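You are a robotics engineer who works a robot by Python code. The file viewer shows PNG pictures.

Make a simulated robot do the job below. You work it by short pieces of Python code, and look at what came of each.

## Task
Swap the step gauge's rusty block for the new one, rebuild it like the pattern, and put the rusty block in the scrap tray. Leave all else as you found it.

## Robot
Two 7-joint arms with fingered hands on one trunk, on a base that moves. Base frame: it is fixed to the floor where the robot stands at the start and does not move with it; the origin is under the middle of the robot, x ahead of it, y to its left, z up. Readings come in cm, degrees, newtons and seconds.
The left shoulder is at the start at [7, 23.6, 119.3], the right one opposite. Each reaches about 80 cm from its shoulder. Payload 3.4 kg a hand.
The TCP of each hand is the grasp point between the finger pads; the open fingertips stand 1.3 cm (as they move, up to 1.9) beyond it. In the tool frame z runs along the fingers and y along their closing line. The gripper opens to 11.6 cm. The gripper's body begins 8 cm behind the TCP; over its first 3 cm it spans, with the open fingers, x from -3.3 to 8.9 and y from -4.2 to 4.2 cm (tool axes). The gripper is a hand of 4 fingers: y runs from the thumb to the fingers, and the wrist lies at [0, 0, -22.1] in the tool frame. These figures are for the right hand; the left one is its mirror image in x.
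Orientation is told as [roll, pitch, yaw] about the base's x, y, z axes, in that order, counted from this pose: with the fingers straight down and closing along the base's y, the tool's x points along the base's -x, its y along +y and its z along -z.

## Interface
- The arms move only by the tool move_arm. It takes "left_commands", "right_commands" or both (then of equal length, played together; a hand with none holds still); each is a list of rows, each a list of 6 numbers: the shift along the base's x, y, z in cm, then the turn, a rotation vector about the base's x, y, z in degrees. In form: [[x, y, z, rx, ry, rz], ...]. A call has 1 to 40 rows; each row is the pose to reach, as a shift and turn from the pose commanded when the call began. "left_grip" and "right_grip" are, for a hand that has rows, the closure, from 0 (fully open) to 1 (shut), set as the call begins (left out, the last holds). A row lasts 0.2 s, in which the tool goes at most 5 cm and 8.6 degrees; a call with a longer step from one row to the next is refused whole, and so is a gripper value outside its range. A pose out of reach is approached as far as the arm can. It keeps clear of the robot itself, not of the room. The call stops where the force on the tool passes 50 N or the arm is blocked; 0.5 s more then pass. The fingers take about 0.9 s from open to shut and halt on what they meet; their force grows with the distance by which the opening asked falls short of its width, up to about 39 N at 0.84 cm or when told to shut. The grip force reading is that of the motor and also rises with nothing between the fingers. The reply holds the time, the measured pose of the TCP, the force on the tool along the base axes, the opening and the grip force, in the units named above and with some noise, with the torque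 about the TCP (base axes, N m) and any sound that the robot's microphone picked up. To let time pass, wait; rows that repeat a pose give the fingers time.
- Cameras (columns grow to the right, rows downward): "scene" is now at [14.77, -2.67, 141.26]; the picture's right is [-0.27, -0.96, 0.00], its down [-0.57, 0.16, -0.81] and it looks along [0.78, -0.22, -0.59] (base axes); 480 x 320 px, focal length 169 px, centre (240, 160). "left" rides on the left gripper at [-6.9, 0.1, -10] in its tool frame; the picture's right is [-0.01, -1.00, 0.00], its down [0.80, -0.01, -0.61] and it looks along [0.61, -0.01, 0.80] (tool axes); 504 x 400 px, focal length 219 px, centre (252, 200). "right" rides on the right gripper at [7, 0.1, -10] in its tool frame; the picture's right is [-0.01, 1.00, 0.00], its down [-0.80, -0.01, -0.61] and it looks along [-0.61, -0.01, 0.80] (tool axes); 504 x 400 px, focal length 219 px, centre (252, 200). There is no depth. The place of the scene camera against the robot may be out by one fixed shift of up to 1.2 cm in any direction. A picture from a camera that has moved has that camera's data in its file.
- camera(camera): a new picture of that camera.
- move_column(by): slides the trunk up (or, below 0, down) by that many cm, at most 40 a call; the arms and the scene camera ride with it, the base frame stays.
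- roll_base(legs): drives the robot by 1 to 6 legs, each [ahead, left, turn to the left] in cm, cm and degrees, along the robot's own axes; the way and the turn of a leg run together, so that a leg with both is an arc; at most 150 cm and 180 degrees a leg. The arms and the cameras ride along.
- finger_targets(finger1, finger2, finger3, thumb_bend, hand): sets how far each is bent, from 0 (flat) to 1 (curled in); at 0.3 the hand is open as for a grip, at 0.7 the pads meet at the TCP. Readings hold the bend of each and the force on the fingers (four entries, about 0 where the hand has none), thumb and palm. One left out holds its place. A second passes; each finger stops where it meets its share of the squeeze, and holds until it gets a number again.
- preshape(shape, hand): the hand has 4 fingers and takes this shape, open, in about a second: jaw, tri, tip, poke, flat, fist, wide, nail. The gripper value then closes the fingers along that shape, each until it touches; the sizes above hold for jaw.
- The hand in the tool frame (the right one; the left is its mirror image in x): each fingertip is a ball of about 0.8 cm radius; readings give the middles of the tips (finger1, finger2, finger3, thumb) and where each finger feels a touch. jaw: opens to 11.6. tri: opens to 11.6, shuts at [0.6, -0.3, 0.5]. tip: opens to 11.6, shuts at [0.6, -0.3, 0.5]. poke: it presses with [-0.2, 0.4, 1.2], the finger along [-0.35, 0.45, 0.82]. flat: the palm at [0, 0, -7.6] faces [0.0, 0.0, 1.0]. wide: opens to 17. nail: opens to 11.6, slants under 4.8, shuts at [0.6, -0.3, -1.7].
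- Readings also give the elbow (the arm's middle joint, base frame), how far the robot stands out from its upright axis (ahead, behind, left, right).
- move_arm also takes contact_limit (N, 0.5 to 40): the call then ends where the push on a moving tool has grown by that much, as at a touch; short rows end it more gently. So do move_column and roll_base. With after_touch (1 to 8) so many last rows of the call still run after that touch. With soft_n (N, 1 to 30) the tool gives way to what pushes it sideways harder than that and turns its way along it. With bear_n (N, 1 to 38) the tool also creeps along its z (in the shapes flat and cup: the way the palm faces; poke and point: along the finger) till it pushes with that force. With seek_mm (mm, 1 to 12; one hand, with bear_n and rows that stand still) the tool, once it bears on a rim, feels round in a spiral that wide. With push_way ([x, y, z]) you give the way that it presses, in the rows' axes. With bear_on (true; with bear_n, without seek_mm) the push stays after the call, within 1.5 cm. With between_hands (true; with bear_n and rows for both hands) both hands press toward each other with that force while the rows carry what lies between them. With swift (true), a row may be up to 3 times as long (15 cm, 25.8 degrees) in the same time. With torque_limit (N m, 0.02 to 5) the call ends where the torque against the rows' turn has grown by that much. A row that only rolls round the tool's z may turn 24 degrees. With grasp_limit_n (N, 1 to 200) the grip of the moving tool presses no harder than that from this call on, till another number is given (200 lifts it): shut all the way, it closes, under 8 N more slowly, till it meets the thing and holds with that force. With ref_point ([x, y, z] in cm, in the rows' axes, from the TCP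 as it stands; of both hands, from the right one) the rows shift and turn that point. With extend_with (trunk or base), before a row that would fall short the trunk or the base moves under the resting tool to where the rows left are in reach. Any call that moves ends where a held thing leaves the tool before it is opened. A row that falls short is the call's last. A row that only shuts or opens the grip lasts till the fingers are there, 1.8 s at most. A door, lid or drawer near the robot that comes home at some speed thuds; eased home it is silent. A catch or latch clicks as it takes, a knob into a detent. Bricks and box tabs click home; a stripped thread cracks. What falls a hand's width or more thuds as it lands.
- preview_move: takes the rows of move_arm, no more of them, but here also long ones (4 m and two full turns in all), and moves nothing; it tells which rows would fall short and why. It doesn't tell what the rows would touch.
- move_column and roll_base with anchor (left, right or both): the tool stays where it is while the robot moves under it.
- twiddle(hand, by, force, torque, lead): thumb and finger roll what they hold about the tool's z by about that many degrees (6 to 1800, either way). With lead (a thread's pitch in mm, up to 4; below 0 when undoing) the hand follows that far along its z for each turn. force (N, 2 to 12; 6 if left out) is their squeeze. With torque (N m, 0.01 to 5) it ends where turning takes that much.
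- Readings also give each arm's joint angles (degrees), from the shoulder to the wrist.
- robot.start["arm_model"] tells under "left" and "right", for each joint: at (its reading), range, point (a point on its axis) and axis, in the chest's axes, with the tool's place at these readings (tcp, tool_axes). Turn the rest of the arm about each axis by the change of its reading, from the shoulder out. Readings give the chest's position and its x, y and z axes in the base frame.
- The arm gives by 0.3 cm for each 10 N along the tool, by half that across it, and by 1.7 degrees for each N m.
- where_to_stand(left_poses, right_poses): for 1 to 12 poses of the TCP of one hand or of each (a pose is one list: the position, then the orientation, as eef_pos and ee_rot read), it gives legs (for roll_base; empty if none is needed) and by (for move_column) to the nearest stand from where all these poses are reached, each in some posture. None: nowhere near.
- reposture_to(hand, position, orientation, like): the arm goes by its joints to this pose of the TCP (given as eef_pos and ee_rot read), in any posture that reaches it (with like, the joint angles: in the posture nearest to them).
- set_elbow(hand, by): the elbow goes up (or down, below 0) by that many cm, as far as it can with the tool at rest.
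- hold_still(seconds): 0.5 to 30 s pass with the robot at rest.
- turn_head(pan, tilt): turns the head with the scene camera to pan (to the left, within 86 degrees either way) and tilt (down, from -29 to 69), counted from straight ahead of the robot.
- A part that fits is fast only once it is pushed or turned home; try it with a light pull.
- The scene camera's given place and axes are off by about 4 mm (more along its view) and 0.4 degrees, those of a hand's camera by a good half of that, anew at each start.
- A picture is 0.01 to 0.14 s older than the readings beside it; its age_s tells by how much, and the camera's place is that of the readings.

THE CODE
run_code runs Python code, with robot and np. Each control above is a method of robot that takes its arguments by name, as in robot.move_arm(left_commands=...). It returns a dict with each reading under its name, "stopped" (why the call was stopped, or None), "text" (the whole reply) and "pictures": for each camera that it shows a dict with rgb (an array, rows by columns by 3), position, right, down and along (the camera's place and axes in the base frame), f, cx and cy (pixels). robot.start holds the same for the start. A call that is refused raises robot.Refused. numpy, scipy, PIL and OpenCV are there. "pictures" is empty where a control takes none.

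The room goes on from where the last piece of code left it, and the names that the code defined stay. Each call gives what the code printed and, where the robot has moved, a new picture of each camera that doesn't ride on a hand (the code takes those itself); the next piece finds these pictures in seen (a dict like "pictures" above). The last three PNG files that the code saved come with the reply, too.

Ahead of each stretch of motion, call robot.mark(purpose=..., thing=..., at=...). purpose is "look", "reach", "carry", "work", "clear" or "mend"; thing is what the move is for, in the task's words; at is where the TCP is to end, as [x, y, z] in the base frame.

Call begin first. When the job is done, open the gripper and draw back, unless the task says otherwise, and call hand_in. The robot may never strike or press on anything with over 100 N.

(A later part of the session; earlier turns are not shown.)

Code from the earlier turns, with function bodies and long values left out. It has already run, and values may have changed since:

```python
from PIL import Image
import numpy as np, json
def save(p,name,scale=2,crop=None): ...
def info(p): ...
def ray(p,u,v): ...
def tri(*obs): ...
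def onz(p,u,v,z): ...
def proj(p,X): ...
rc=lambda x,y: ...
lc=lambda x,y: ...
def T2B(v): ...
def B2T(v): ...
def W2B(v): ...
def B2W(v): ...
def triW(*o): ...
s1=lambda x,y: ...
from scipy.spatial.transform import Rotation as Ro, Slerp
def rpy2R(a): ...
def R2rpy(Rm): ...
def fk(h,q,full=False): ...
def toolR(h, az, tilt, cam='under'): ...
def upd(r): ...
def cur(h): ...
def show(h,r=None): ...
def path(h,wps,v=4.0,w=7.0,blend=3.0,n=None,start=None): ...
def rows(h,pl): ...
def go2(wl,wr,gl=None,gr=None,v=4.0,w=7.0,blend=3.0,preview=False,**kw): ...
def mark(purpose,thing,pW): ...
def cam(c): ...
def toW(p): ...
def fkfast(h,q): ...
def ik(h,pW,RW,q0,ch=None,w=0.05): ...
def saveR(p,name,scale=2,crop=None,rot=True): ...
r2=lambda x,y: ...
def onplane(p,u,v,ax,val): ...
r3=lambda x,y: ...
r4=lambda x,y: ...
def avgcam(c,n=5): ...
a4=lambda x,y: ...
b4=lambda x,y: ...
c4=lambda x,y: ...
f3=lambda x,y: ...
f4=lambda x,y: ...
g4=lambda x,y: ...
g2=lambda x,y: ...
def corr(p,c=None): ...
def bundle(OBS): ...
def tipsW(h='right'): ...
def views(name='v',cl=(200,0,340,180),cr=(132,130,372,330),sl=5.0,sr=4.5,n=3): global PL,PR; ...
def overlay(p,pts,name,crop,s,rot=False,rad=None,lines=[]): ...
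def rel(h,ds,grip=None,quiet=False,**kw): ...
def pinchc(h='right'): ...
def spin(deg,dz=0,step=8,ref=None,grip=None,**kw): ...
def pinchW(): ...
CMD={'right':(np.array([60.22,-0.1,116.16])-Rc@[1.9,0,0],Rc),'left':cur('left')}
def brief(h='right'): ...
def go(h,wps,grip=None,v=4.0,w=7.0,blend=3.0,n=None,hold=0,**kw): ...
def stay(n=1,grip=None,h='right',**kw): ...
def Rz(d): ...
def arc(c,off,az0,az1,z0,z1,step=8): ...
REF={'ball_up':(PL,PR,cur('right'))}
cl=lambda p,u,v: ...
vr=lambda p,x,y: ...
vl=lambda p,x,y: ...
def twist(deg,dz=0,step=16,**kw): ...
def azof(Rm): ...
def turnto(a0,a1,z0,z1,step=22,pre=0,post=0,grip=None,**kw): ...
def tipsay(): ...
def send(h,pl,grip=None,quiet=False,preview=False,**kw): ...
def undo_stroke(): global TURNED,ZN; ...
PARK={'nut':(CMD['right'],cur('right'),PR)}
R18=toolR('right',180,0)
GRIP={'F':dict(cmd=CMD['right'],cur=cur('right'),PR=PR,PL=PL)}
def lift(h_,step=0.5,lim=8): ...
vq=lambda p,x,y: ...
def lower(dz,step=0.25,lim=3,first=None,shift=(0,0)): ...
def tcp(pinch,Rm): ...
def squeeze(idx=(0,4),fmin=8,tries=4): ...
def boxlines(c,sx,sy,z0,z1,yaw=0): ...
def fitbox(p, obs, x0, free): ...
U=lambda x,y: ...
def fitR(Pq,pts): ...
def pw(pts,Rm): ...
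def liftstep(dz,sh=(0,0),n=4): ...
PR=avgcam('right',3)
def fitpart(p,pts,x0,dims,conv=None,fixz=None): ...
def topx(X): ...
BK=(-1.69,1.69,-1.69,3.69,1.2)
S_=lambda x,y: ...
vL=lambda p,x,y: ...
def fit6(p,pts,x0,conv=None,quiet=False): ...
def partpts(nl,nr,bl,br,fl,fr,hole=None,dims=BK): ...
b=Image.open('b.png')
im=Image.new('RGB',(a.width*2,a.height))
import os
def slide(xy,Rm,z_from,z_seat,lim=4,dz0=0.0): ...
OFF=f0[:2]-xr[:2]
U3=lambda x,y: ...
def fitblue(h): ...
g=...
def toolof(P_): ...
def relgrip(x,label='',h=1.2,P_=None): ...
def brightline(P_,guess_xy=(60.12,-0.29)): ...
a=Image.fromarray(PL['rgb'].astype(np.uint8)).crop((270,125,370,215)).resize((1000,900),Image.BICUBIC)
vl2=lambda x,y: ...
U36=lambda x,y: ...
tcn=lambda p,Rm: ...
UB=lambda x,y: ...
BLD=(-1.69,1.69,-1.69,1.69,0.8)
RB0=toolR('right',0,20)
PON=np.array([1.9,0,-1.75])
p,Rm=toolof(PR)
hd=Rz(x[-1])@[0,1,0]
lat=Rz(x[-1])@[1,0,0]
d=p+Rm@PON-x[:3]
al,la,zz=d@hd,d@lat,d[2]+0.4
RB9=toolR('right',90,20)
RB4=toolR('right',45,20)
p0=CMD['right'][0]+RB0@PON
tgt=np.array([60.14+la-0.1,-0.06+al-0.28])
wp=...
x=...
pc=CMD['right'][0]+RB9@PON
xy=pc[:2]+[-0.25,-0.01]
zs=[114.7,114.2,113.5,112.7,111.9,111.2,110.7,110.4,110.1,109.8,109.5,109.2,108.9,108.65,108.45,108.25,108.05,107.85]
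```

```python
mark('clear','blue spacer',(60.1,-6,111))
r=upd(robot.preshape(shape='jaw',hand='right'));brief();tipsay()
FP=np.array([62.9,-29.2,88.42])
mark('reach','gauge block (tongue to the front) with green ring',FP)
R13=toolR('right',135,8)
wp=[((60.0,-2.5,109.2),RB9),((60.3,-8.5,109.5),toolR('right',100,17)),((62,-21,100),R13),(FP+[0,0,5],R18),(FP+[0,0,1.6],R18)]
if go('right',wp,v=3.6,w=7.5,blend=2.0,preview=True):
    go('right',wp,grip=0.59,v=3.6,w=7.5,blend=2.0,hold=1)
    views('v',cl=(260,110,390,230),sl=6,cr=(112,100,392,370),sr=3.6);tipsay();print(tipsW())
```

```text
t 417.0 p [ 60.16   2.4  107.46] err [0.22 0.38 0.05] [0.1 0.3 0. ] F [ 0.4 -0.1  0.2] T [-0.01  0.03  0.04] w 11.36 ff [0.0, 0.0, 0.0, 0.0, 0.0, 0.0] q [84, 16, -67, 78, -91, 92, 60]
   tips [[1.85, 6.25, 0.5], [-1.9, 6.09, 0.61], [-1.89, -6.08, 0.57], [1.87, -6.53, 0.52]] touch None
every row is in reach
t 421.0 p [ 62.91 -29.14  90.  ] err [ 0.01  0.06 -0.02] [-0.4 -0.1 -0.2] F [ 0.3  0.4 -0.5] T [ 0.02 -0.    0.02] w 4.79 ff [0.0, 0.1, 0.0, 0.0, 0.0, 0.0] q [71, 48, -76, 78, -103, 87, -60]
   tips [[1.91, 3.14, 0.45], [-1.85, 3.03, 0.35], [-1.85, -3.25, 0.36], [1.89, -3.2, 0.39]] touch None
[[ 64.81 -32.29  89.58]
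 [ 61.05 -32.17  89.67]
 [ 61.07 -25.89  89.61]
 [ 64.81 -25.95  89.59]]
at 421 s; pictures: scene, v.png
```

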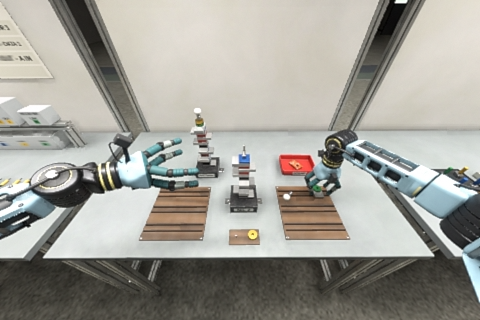

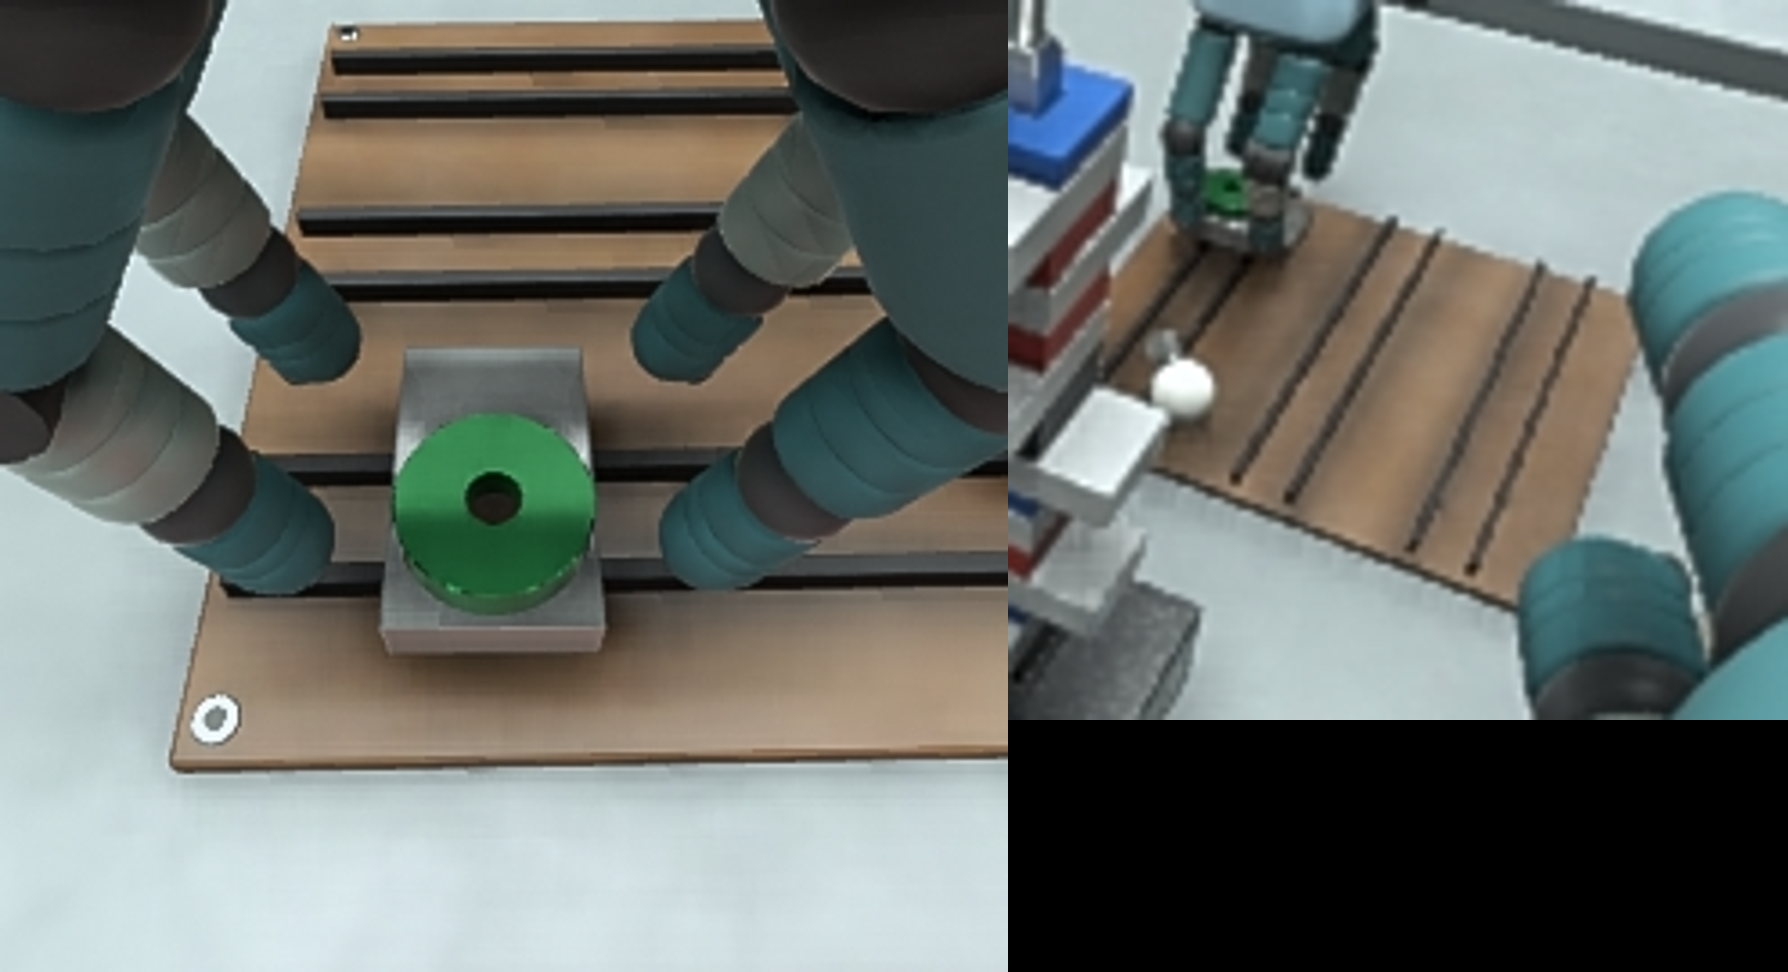

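```python
x=fit6(PR,partpts((381,628),(605,625),(390,654),(600,651),(405,349),(582,347)),[63.9,-29,88.5,0,0,90],conv=UB)
xf=fitpart(PR,{(-1,-1,1):(381,628),(1,-1,1):(605,625),(-1,1,1):(405,349),(1,1,1):(582,347),(-1,-1,0):(390,654),(1,-1,0):(600,651)},[63.9,-29,88.5,90],BK,conv=UB)
print('ring hole',onplane(corr(PR),*UB(494,497),2,xf[2]+0.8),[onplane(corr(PR),*UB(*uv),2,xf[2]+0.8) for uv in [(393,503),(596,500),(494,414),(494,595)]])
print('rails',[onplane(corr(PR),*UB(*uv),2,xf[2]-1.2) for uv in [(350,456),(350,471),(350,562),(350,582),(640,453),(640,468),(640,559),(640,578)]])
p,Rm=toolof(PR);print(p,np.round(Ro.from_matrix(Rm@R18.T).as_rotvec(degrees=True),2), p-xf[:3])
```

```text
fit6 [64.0, -29.2, 88.66, 0.6, -0.74, 89.56] rms 0.13
  fit [ 63.99 -29.2   88.62  89.68] res [-0.1 -0.1 -0.2 -0.3 -0.1  0.2  0.2  0.1 -0.2  0.2  0.4 -0. ]
ring hole [ 63.91 -29.18  89.42] [array([ 63.99, -30.75,  89.42]), array([ 63.99, -27.59,  89.42]), array([ 62.36, -29.17,  89.42]), array([ 65.48, -29.19,  89.42])]
rails [array([ 61.95, -31.95,  87.42]), array([ 62.28, -31.91,  87.42]), array([ 64.09, -31.72,  87.42]), array([ 64.45, -31.69,  87.42]), array([ 61.98, -26.39,  87.42]), array([ 62.3 , -26.43,  87.42]), array([ 64.12, -26.65,  87.42]), array([ 64.46, -26.69,  87.42])]
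[ 62.91920095 -29.08349219  90.14750846] [-0.35  0.06 -0.27] [-1.06678205  0.11487421  1.5293348 ]
at 421 s; pictures: none, as the robot has not moved
```

```python
p0=CMD['right'][0];dv=np.array([0.22,-0.05,-1.68])
r=send('right',[(p0+dv*[1,1,k],R18) for k in (0.3,0.6,0.85,1.0)],contact_limit=5)
stay(5,grip=1,grasp_limit_n=26,quiet=True)
print(squeeze(idx=(0,1,2,4),fmin=9));brief()
views('v',cl=(260,110,390,230),sl=6,cr=(112,100,392,370),sr=3.6);tipsay();print(tipsW())
```

```text
t 422.2 p [ 63.19 -29.03  88.4 ] err [0.07 0.22 0.06] [-0.4 -0.1 -0.3] F [0.6 1.  0.7] T [-0.03 -0.04  0.01] w 4.79 ff [0.1, 0.1, 0.1, 0.1, 0.1, 0.0] q [70, 46, -77, 76, -104, 85, -60]
True
t 424.4 p [ 63.28 -28.98  88.29] err [ 0.16  0.27 -0.05] [-0.4 -0.1 -0.3] F [ 0.1 -0.1  0.3] T [-0.02 -0.01  0.  ] w 3.11 ff [23.8, 22.8, 22.3, 0.1, 24.4, 0.1] q [70, 46, -77, 76, -104, 85, -60]
   tips [[1.89, 2.3, 0.42], [-1.87, 2.15, 0.44], [-1.91, -2.09, 0.37], [1.91, -2.09, 0.29]] touch [[1.85, 1.72, 0.36], [-1.94, 1.91, 0.39], [-1.91, -1.62, 0.46], [1.89, -1.7, 0.35]]
[[ 65.16 -31.3   87.89]
 [ 61.4  -31.13  87.86]
 [ 61.38 -26.89  87.9 ]
 [ 65.2  -26.9   87.99]]
at 424 s; pictures: scene, v.png
```

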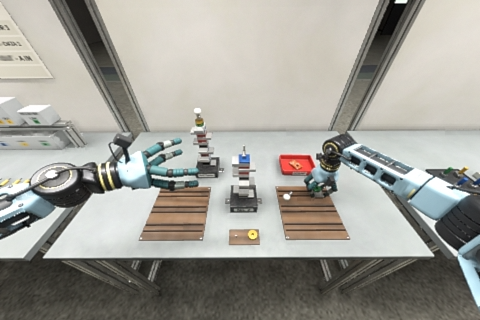

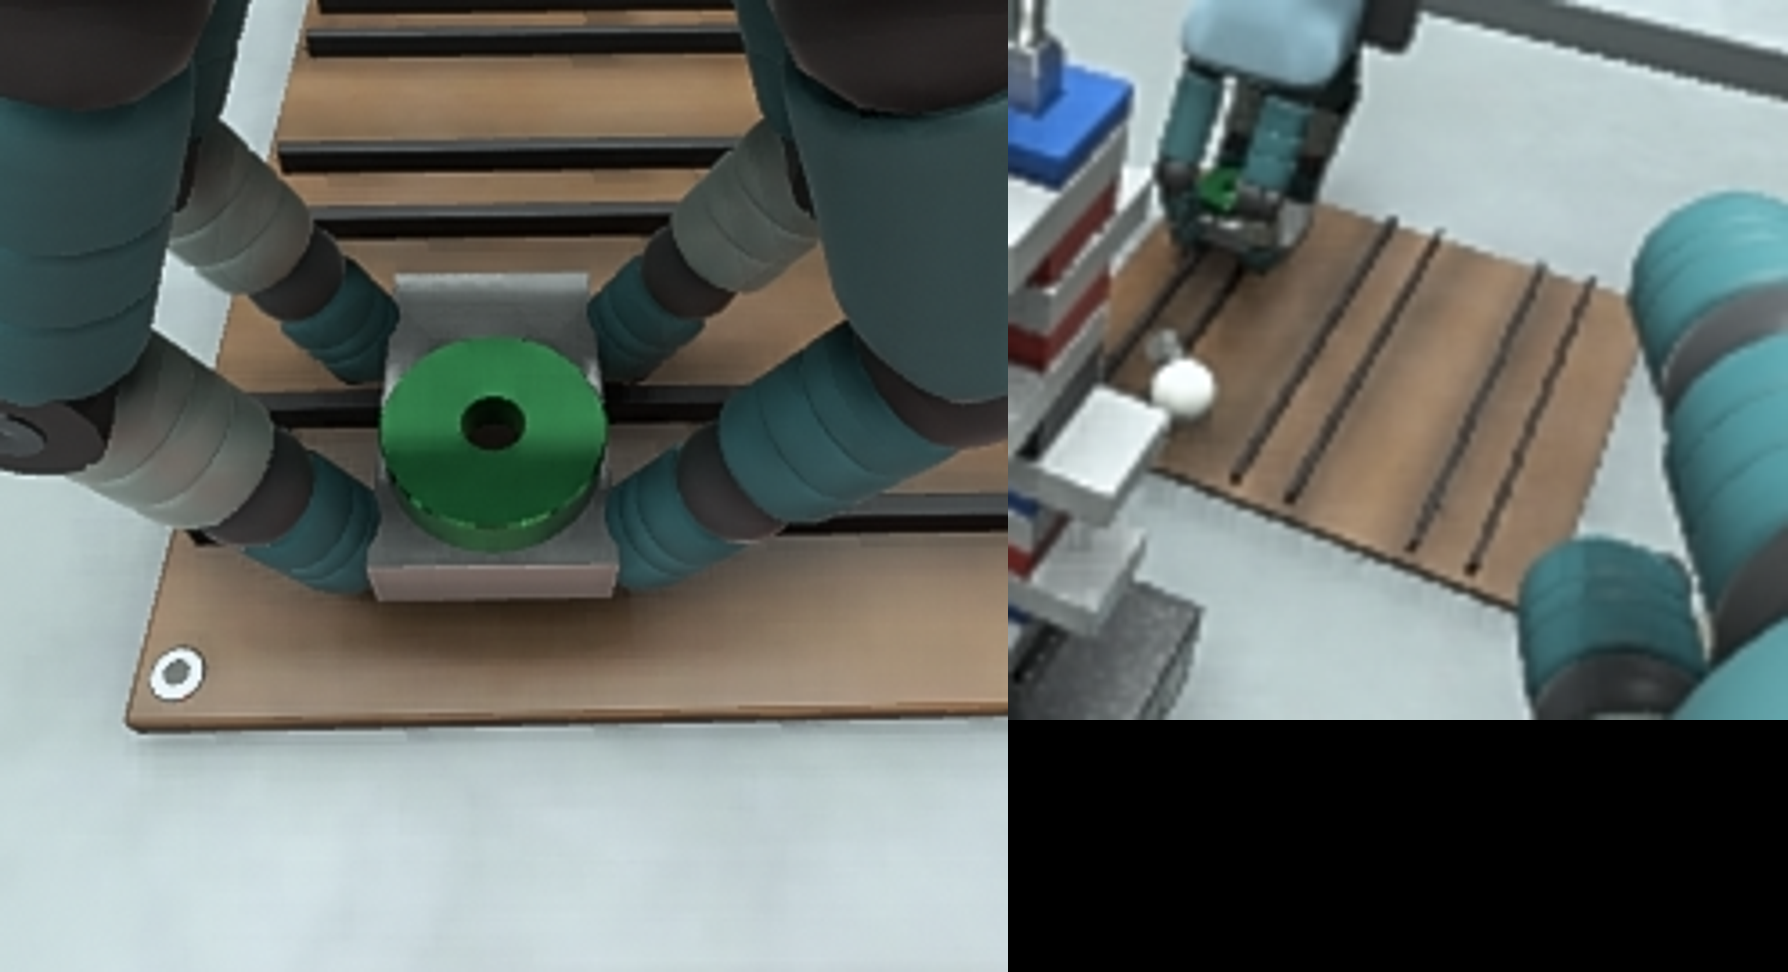

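```python
xf=fitpart(PR,{(-1,-1,1):(368,566),(1,-1,1):(618,564),(-1,1,1):(397,275),(1,1,1):(588,273),(-1,-1,0):(378,601),(1,-1,0):(611,597)},[63.9,-29,88.5,90],BK,conv=UB)
p,Rm=toolof(PR);dF=p-xf[:3];print(dF,'ring',onplane(corr(PR),*UB(493,422),2,xf[2]+0.8)-xf[:3])
tg=np.array([60.1+dF[0]-0.15,0.0+dF[1]-0.2,115.5]);print(tg)
mark('carry','gauge block (tongue to the front) with green ring',(tg[0],tg[1],109.8))
p0=CMD['right'][0]
wp=[(p0+[0,0,3.5],R18),((61.5,-19,104),R18),((59.7,-7.5,115.7),R18),(tg,R18)]
if go('right',wp,v=2.4,blend=2.5,preview=True):
    go('right',wp,v=2.4,blend=2.5,hold=2)
    views('v',cr=(112,130,392,400),sr=3.6);tipsay()
```

```text
fit [ 63.92 -29.05  88.66  89.7 ] res [ 0.2 -0.3 -0.3 -0.   0.2 -0.  -0.2 -0.  -0.3  0.3  0.3 -0. ]
[-0.84760762  0.09656414 -0.26609747] ring [-0.08188162  0.00971193  0.79634928]
[ 5.91023924e+01 -1.03435860e-01  1.15500000e+02]
every row is in reach
t 430.0 p [ 59.24   0.17 115.55] err [0.14 0.28 0.05] [-0.1  0.  -0.3] F [ 0.2  0.2 -1.7] T [ 0.02  0.02 -0.02] w 3.11 ff [23.5, 22.9, 22.6, 0.1, 23.6, 0.0] q [109, 6, -86, 62, -76, 104, -31]
   tips [[1.89, 2.3, 0.42], [-1.87, 2.15, 0.44], [-1.91, -2.09, 0.37], [1.91, -2.09, 0.29]] touch [[1.98, 1.66, 0.52], [-1.84, 1.69, 0.44], [-1.9, -1.67, 0.42], [1.96, -1.64, 0.35]]
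at 430 s; pictures: scene, v.png
```

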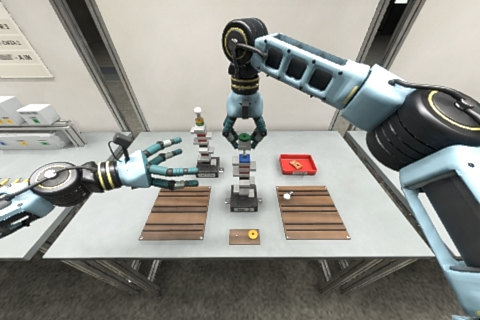

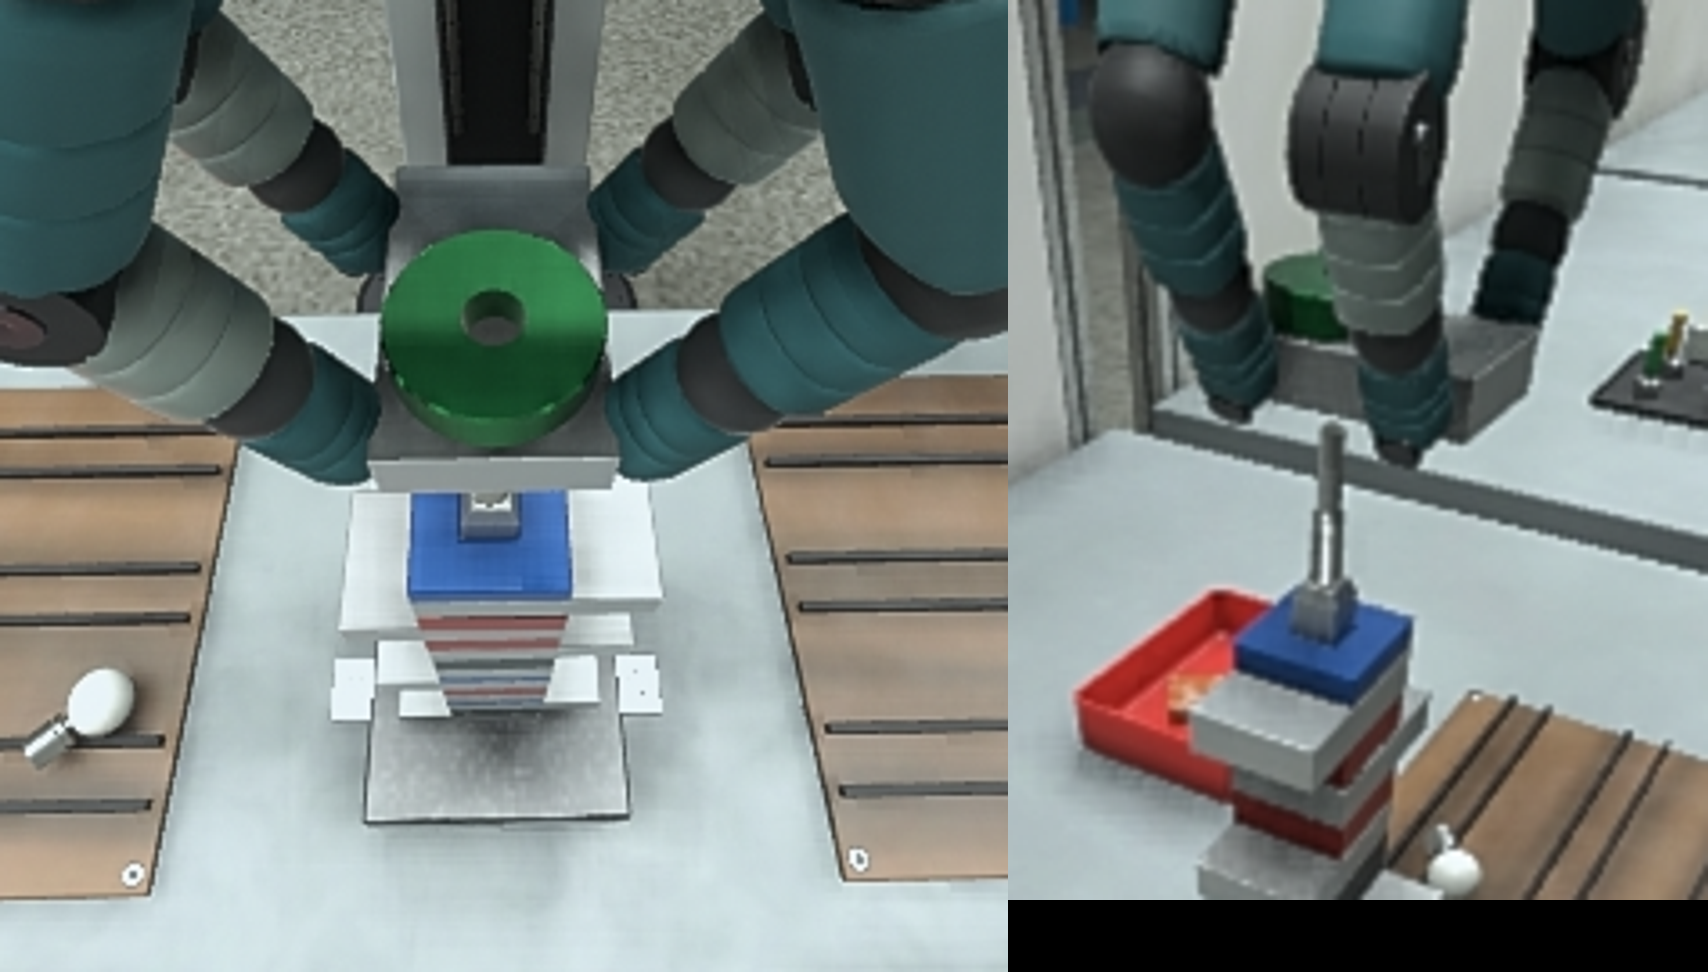

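```python
xf=fitpart(PR,{(-1,-1,1):(368,459),(1,-1,1):(618,456),(-1,1,1):(398,167),(1,1,1):(589,166),(-1,-1,0):(377,492),(1,-1,0):(612,488)},[60.1,0,115.7,90],BK,conv=U36)
ring=onplane(corr(PR),*U36(494,316),2,xf[2]+0.8);print('ring',ring)
e=[onplane(corr(PR),*U36(*uv),2,108.8) for uv in [(407,592),(572,590),(459,541),(521,540)]];print(e)
c1=(e[0]+e[1])/2-[1.69,0,0];c2=(e[2]+e[3])/2-[0.65,0,0];print(c1,c2,'width',np.linalg.norm(e[0]-e[1]))
g=GRIP['F']['up'];saveR(g,'a.png',scale=6,crop=(180,160,320,320));saveR(PR,'b.png',scale=6,crop=(180,160,320,320))
a=Image.open('a.png');b=Image.open('b.png');im=Image.new('RGB',(a.width*2,a.height));im.paste(a,(0,0));im.paste(b,(a.width,0));im.save('ab.png');os.remove('a.png');os.remove('b.png')
print(toolof(g)[0],toolof(PR)[0])
```

```text
fit [ 60.22   0.15 115.7   89.7 ] res [ 0.1  0.1 -0.4 -0.1  0.3  0.1 -0.   0.1 -0.5  0.2  0.6 -0.4]
ring [ 60.17   0.17 116.5 ]
[array([ 61.86,  -1.68, 108.8 ]), array([ 61.87,   1.69, 108.8 ]), array([ 60.85,  -0.64, 108.8 ]), array([ 60.85,   0.67, 108.8 ])]
[6.0175e+01 5.0000e-03 1.0880e+02] [6.020e+01 1.500e-02 1.088e+02] width 3.3700148367625924
Traceback (most recent call last):
  File "code149", line 5, in <module>
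    g=GRIP['F']['up'];saveR(g,'a.png',scale=6,crop=(180,160,320,320));saveR(PR,'b.png',scale=6,crop=(180,160,320,320))
                      ~~~~~^^^^^^^^^^^^^^^^^^^^^^^^^^^^^^^^^^^^^^^^^^
  File "code9", line 8, in saveR
    a=np.asarray(p['rgb']).astype(np.uint8)
                 ~^^^^^^^
KeyError: 'rgb'
at 430 s; pictures: none, as the robot has not moved
```

```python
p0=CMD['right'][0];xy=p0[:2]+[0.0,-0.15]
r=send('right',[(np.array([xy[0],xy[1],z]),R18) for z in (115.3,114.9,114.4,114.0,113.6,113.3,113.0,112.5,112.0)],contact_limit=3)
views('v',cr=(182,150,322,290),sr=6.5);tipsay()
```

```text
t 432.3 p [ 59.27  -0.17 112.13] err [0.17 0.09 0.13] [-0.1  0.1 -0.3] F [-0.6 -0.3 -1.3] T [-0.01  0.02  0.01] w 3.11 ff [23.4, 23.0, 22.6, 0.0, 23.8, 0.1] q [106, 9, -87, 67, -77, 101, -30]
   tips [[1.89, 2.3, 0.42], [-1.87, 2.15, 0.44], [-1.91, -2.09, 0.37], [1.91, -2.09, 0.29]] touch [[1.87, 1.72, 0.38], [-1.9, 1.64, 0.34], [-1.97, -1.71, 0.41], [1.9, -1.68, 0.32]]
at 432 s; pictures: scene, v.png
```

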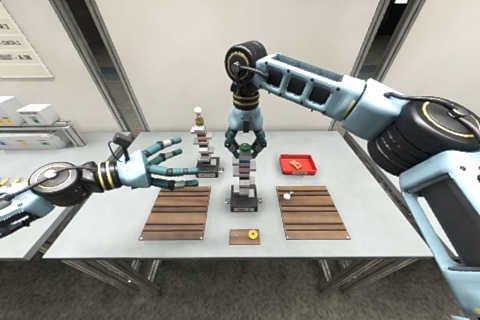

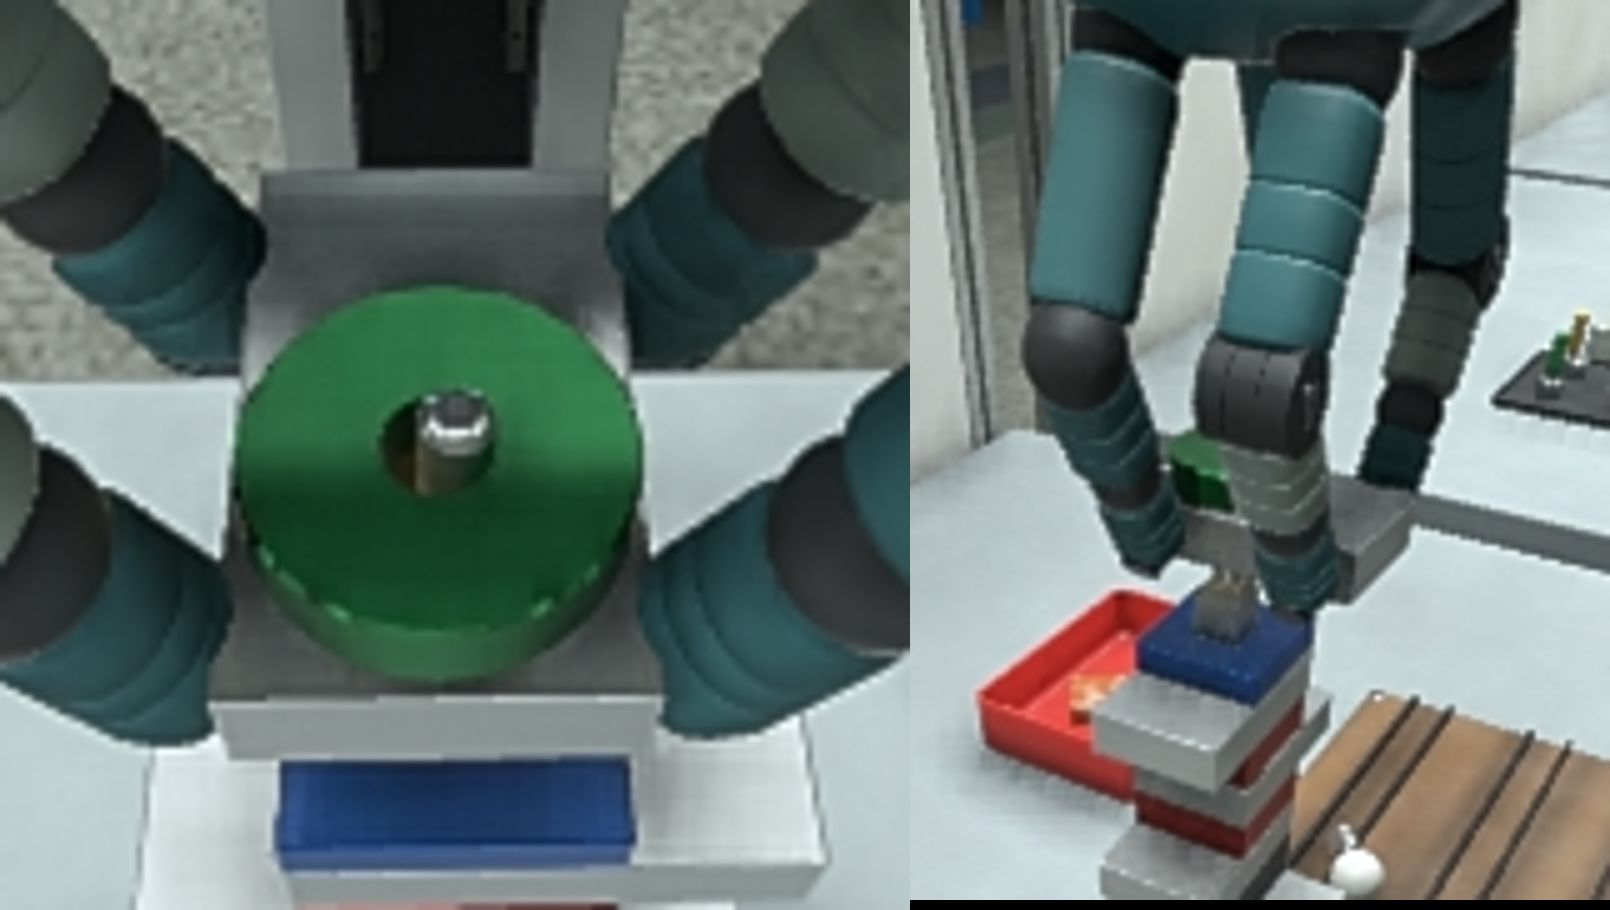

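```python
UC=lambda x,y:(504-(182+x/6.5),400-(150+y/6.5))
xf=fitpart(PR,{(-1,-1,1):(212,703),(1,-1,1):(662,696),(-1,1,1):(264,173),(1,1,1):(609,170),(-1,-1,0):(228,761),(1,-1,0):(654,755)},[60.1,0,112.3,90],BK,conv=UC)
ring=onplane(corr(PR),*UC(438,446),2,xf[2]+0.8);print('ring',ring)
e=[onplane(corr(PR),*UC(*uv),2,108.8) for uv in [(276,847),(637,843)]];print((e[0]+e[1])/2-[1.69,0,0],np.linalg.norm(e[0]-e[1]))
for z in (113.6,113.7,113.8):print(onplane(corr(PR),*UC(455,408),2,z))
```

```text
fit [ 60.12  -0.22 112.25  89.75] res [ 0.2  0.2 -0.7 -0.1  0.3 -0.  -0.1 -0.  -0.4  0.   0.8 -0.2]
ring [ 60.1   -0.21 113.05]
[ 6.011e+01 -9.000e-02  1.088e+02] 3.3800591710797017
[ 6.013e+01 -8.000e-02  1.136e+02]
[ 6.020e+01 -8.000e-02  1.137e+02]
[ 6.026e+01 -9.000e-02  1.138e+02]
at 432 s; pictures: none, as the robot has not moved
```

```python
p0=CMD['right'][0];xy=p0[:2]+[0.02,0.12]
r=send('right',[(np.array([xy[0],xy[1],z]),R18) for z in (111.9,111.7,111.45,111.2,110.95,110.7,110.45,110.2,110.0,109.8,109.6,109.4,109.2)],contact_limit=4)
views('v',cr=(182,150,322,290),sr=6.5);tipsay()
```

```text
t 435.3 p [5.9200e+01 6.0000e-02 1.0962e+02] err [0.08 0.2  0.  ] [-0.1  0.  -0.3] F [ 1.3 -0.3 -0.8] T [-0.05 -0.02  0.01] w 3.1 ff [24.8, 24.0, 24.0, 0.1, 23.9, 0.1] q [104, 9, -88, 69, -79, 98, -28]
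  >> stopped in row 12 (right hand): the force on the tool changed by as much as was asked; the commanded pose now lies on the row's line, as far along as the tool got []
   tips [[1.89, 2.3, 0.42], [-1.87, 2.15, 0.44], [-1.91, -2.09, 0.37], [1.85, -2.21, 0.41]] touch [[1.94, 1.64, 0.42], [-1.91, 1.64, 0.4], [-1.9, -1.65, 0.42], [1.9, -1.66, 0.43]]
at 435 s; pictures: scene, v.png
```

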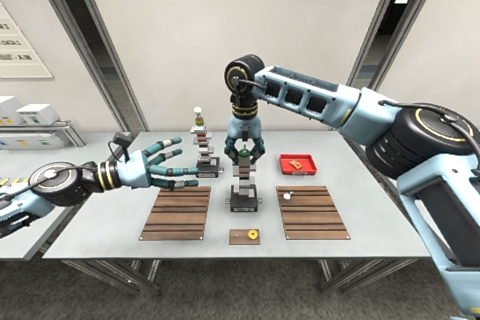

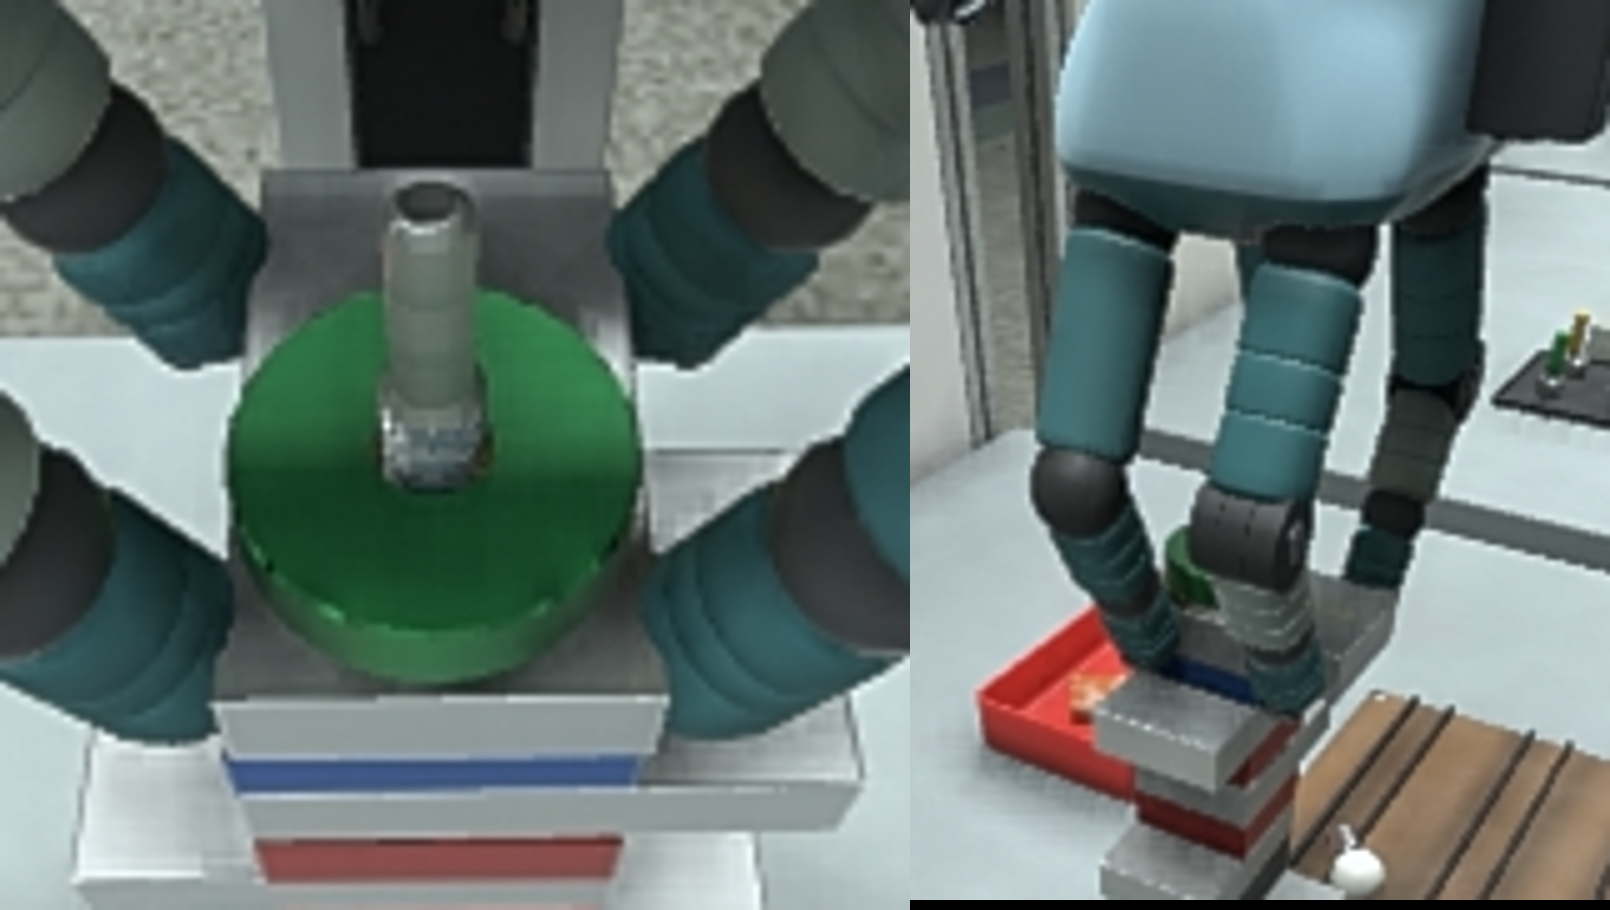

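```python
pn=np.array(PARK['nut'][0][0]);print(PARK['nut'][0][0],PARK['nut'][1][0],type(PARK['nut'][2]))
R27=toolR('right',270,0);R22=toolR('right',225,0)
mark('clear','gauge block (tongue to the front) with green ring',(54,-0.3,112))
stay(2,grip=0.6,quiet=True)
mark('reach','brass nut',pn)
wp=[((58.2,-0.15,111.2),R18),((53,-0.6,112.3),R18),((48.5,-2.2,109.5),R22),((46.4,-2.6,101),R27),(pn+[0,0,2.2],R27)]
pl=path('right',wp,v=3.6,w=7.5,blend=1.5,start=CMD['right'])
if send('right',pl,preview=True):
    k=next(i for i,(p,_) in enumerate(pl) if p[0]<53.5)
    print(k,len(pl))
    for p,Rm in pl: print(np.round(p,1),round(azof(Rm)) if callable(globals().get('azof')) else '',np.round(p+Rm@[8.9,0,-8],1))
```

```text
[46.39 -2.57 87.95] [46.49535871 -2.65701304 87.96      ] <class 'dict'>
every row is in reach
2 20
[ 58.2  -0.2 110.8] 180 [ 67.1  -0.2 118.8]
[ 55.3  -0.4 111.8] 180 [ 64.2  -0.4 119.8]
[ 52.9  -0.7 112.2] -178 [ 61.8  -0.3 120.2]
[ 52.1  -0.9 111.8] -171 [ 60.9   0.4 119.8]
[ 51.5  -1.1 111.3] -165 [ 60.1   1.2 119.3]
[ 50.8  -1.4 110.9] -158 [ 59.1   2.  118.9]
[ 50.1  -1.6 110.5] -151 [ 57.9   2.7 118.5]
[ 49.5  -1.9 110.1] -145 [ 56.7   3.3 118.1]
[ 48.8  -2.1 109.7] -138 [ 55.4   3.9 117.7]
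[ 48.3  -2.2 108.8] -131 [ 54.2   4.5 116.8]
[ 48.   -2.3 107.5] -124 [ 53.    5.  115.5]
[ 47.7  -2.4 106.2] -118 [ 51.8   5.5 114.2]
[ 47.4  -2.4 105. ] -111 [ 50.6   5.9 113. ]
[ 47.1  -2.5 103.7] -104 [ 49.3   6.2 111.7]
[ 46.8  -2.5 102.4] -98 [ 47.9   6.3 110.4]
[ 46.5  -2.6 101. ] -91 [ 46.7   6.3 109. ]
[46.4 -2.6 98.2] -90 [ 46.4   6.3 106.2]
[46.4 -2.6 95. ] -90 [ 46.4   6.3 103. ]
[46.4 -2.6 91.8] -90 [46.4  6.3 99.8]
[46.4 -2.6 90.2] -90 [46.4  6.3 98.2]
at 436 s; pictures: scene
```

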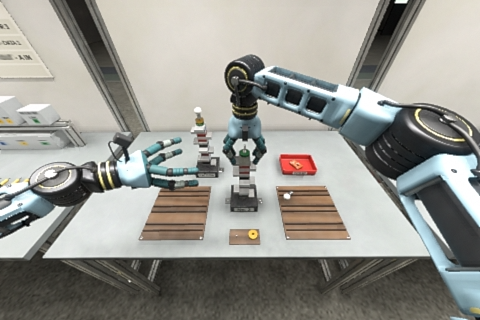

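```python
send('right',pl+[pl[-1]])
views('v',cl=(300,220,370,290),sl=10,cr=(152,150,352,330),sr=5);tipsay()
g=PARK['nut'][2]
if 'rgb' in g: saveR(g,'a.png',scale=5,crop=(152,150,352,330))
else: print(g.keys())
```

```text
t 441.0 p [46.3  -2.38 90.21] err [-0.09  0.19  0.06] [-0.4 -0.1 -0.1] F [0.4 0.  0.8] T [ 0.01  0.   -0.02] w 4.71 ff [0.0, 0.0, 0.0, 0.0, 0.1, 0.2] q [83, 25, -97, 110, -100, 83, -94]
   tips [[1.91, 3.13, 0.33], [-1.9, 3.11, 0.38], [-1.87, -3.06, 0.35], [1.9, -3.18, 0.37]] touch None
at 441 s; pictures: scene, v.png, a.png
```

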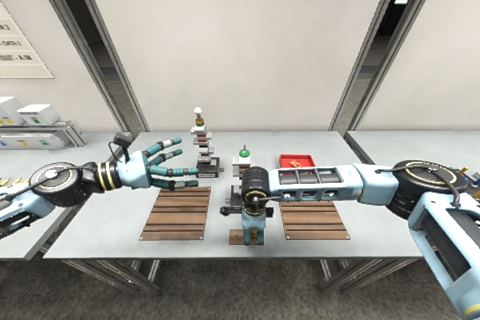

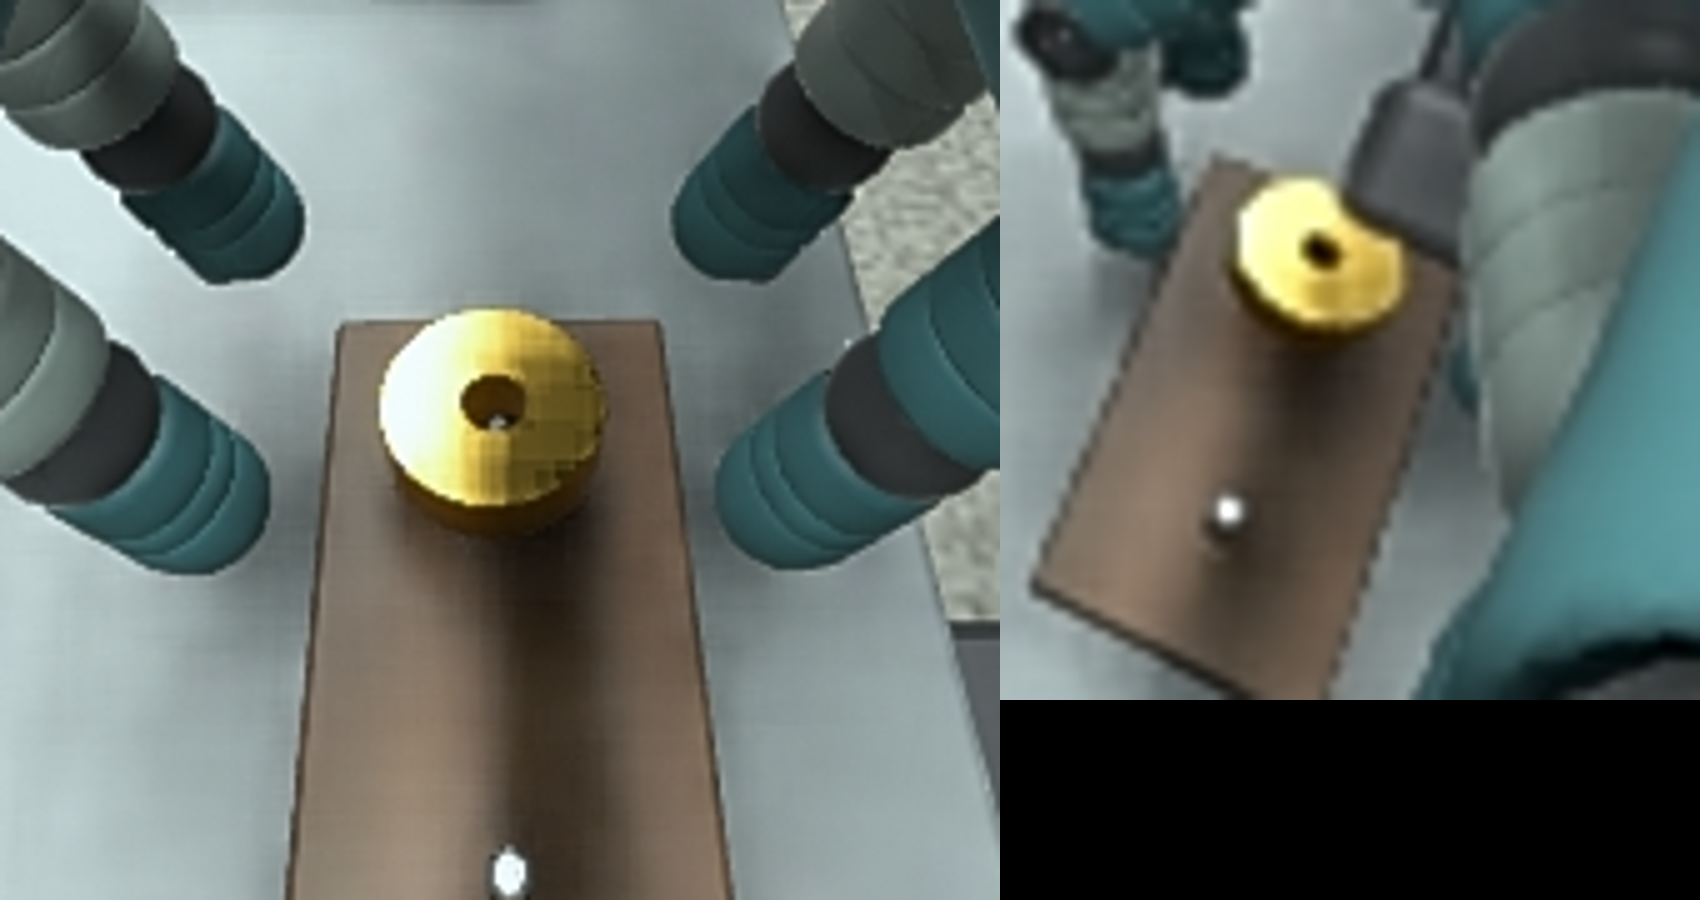

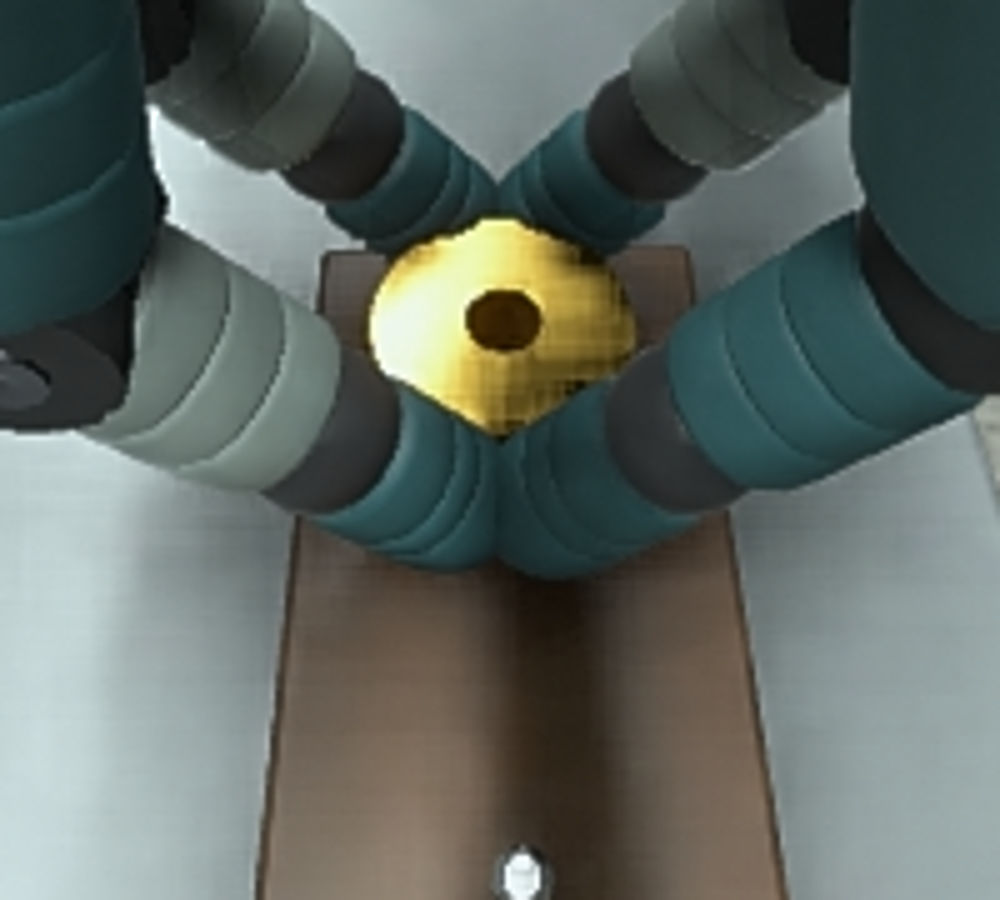

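```python
UN=lambda x,y:(504-(152+x/5),400-(150+y/5))
def nutpos(P_,c,l,r_,D=2.95,conv=UN):
    q=corr(P_);o,d=ray(q,*conv(*c));dep=D*q['f']/((r_-l)/5);X=o+d*dep/(d@q['along']);p,Rm=toolof(P_);return X,Rm.T@(X-p)
Xn,tn=nutpos(PR,(494,403),379,608);print(Xn,tn)
Xg,tg_=nutpos(PARK['nut'][2],(505,321),370,636);print(Xg,tg_,toolof(PARK['nut'][2])[0],toolof(PR)[0])
print(onplane(corr(PR),*UN(494,403),2,Xg[2]))
print(type(REF['nut_up']))
```

```text
[46.39921923 -2.77237513 88.12730671] [-0.2235796  -0.01003895  2.04501355]
[46.23873597 -2.71417058 88.12261836] [ 0.02854132 -0.13396344 -0.23203595] [46.3737268  -2.74385444 87.89131414] [46.40760804 -2.53112724 90.17030915]
[46.4  -2.78 88.12]
<class 'tuple'>
at 441 s; pictures: none, as the robot has not moved
```

```python
p0=CMD['right'][0];dv=np.array([0.0,-0.22,-2.27])
r=send('right',[(p0+dv*[1,1,k],R27) for k in (0.25,0.55,0.8,0.93,1.0)],grip=0.79,contact_limit=5)
stay(5,grip=1,grasp_limit_n=7,quiet=True)
print(squeeze(idx=(0,1,2,4),fmin=1.5));brief()
views('v',cl=(300,220,370,290),sl=10,cr=(152,150,352,330),sr=5);tipsay();print(tipsW())
```

```text
t 442.8 p [46.5  -2.49 88.11] err [0.11 0.3  0.23] [-0.4 -0.1 -0.1] F [ 0.6  0.8 -0.3] T [0.   0.   0.02] w 2.43 ff [0.0, 0.0, 0.1, 0.0, 0.0, 0.0] q [81, 25, -99, 108, -102, 81, -94]
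True
t 444.6 p [46.45 -2.5  88.1 ] err [0.06 0.29 0.22] [-0.4 -0.1 -0.1] F [-0.7  0.2 -0. ] T [ 0.01 -0.04  0.  ] w 0.31 ff [10.8, 7.1, 9.1, 0.1, 7.6, 0.1] q [81, 25, -99, 108, -102, 81, -94]
   tips [[1.95, 0.61, 0.36], [-1.94, 0.61, 0.42], [-1.93, -0.72, 0.39], [1.94, -0.64, 0.28]] touch [[1.46, 0.21, 0.29], [-1.36, 0.4, 0.4], [-1.35, -0.42, 0.39], [1.67, -0.48, 0.26]]
[[47.07 -0.56 87.73]
 [47.06 -4.45 87.69]
 [45.73 -4.43 87.72]
 [45.81 -0.56 87.81]]
at 445 s; pictures: scene, v.png
```

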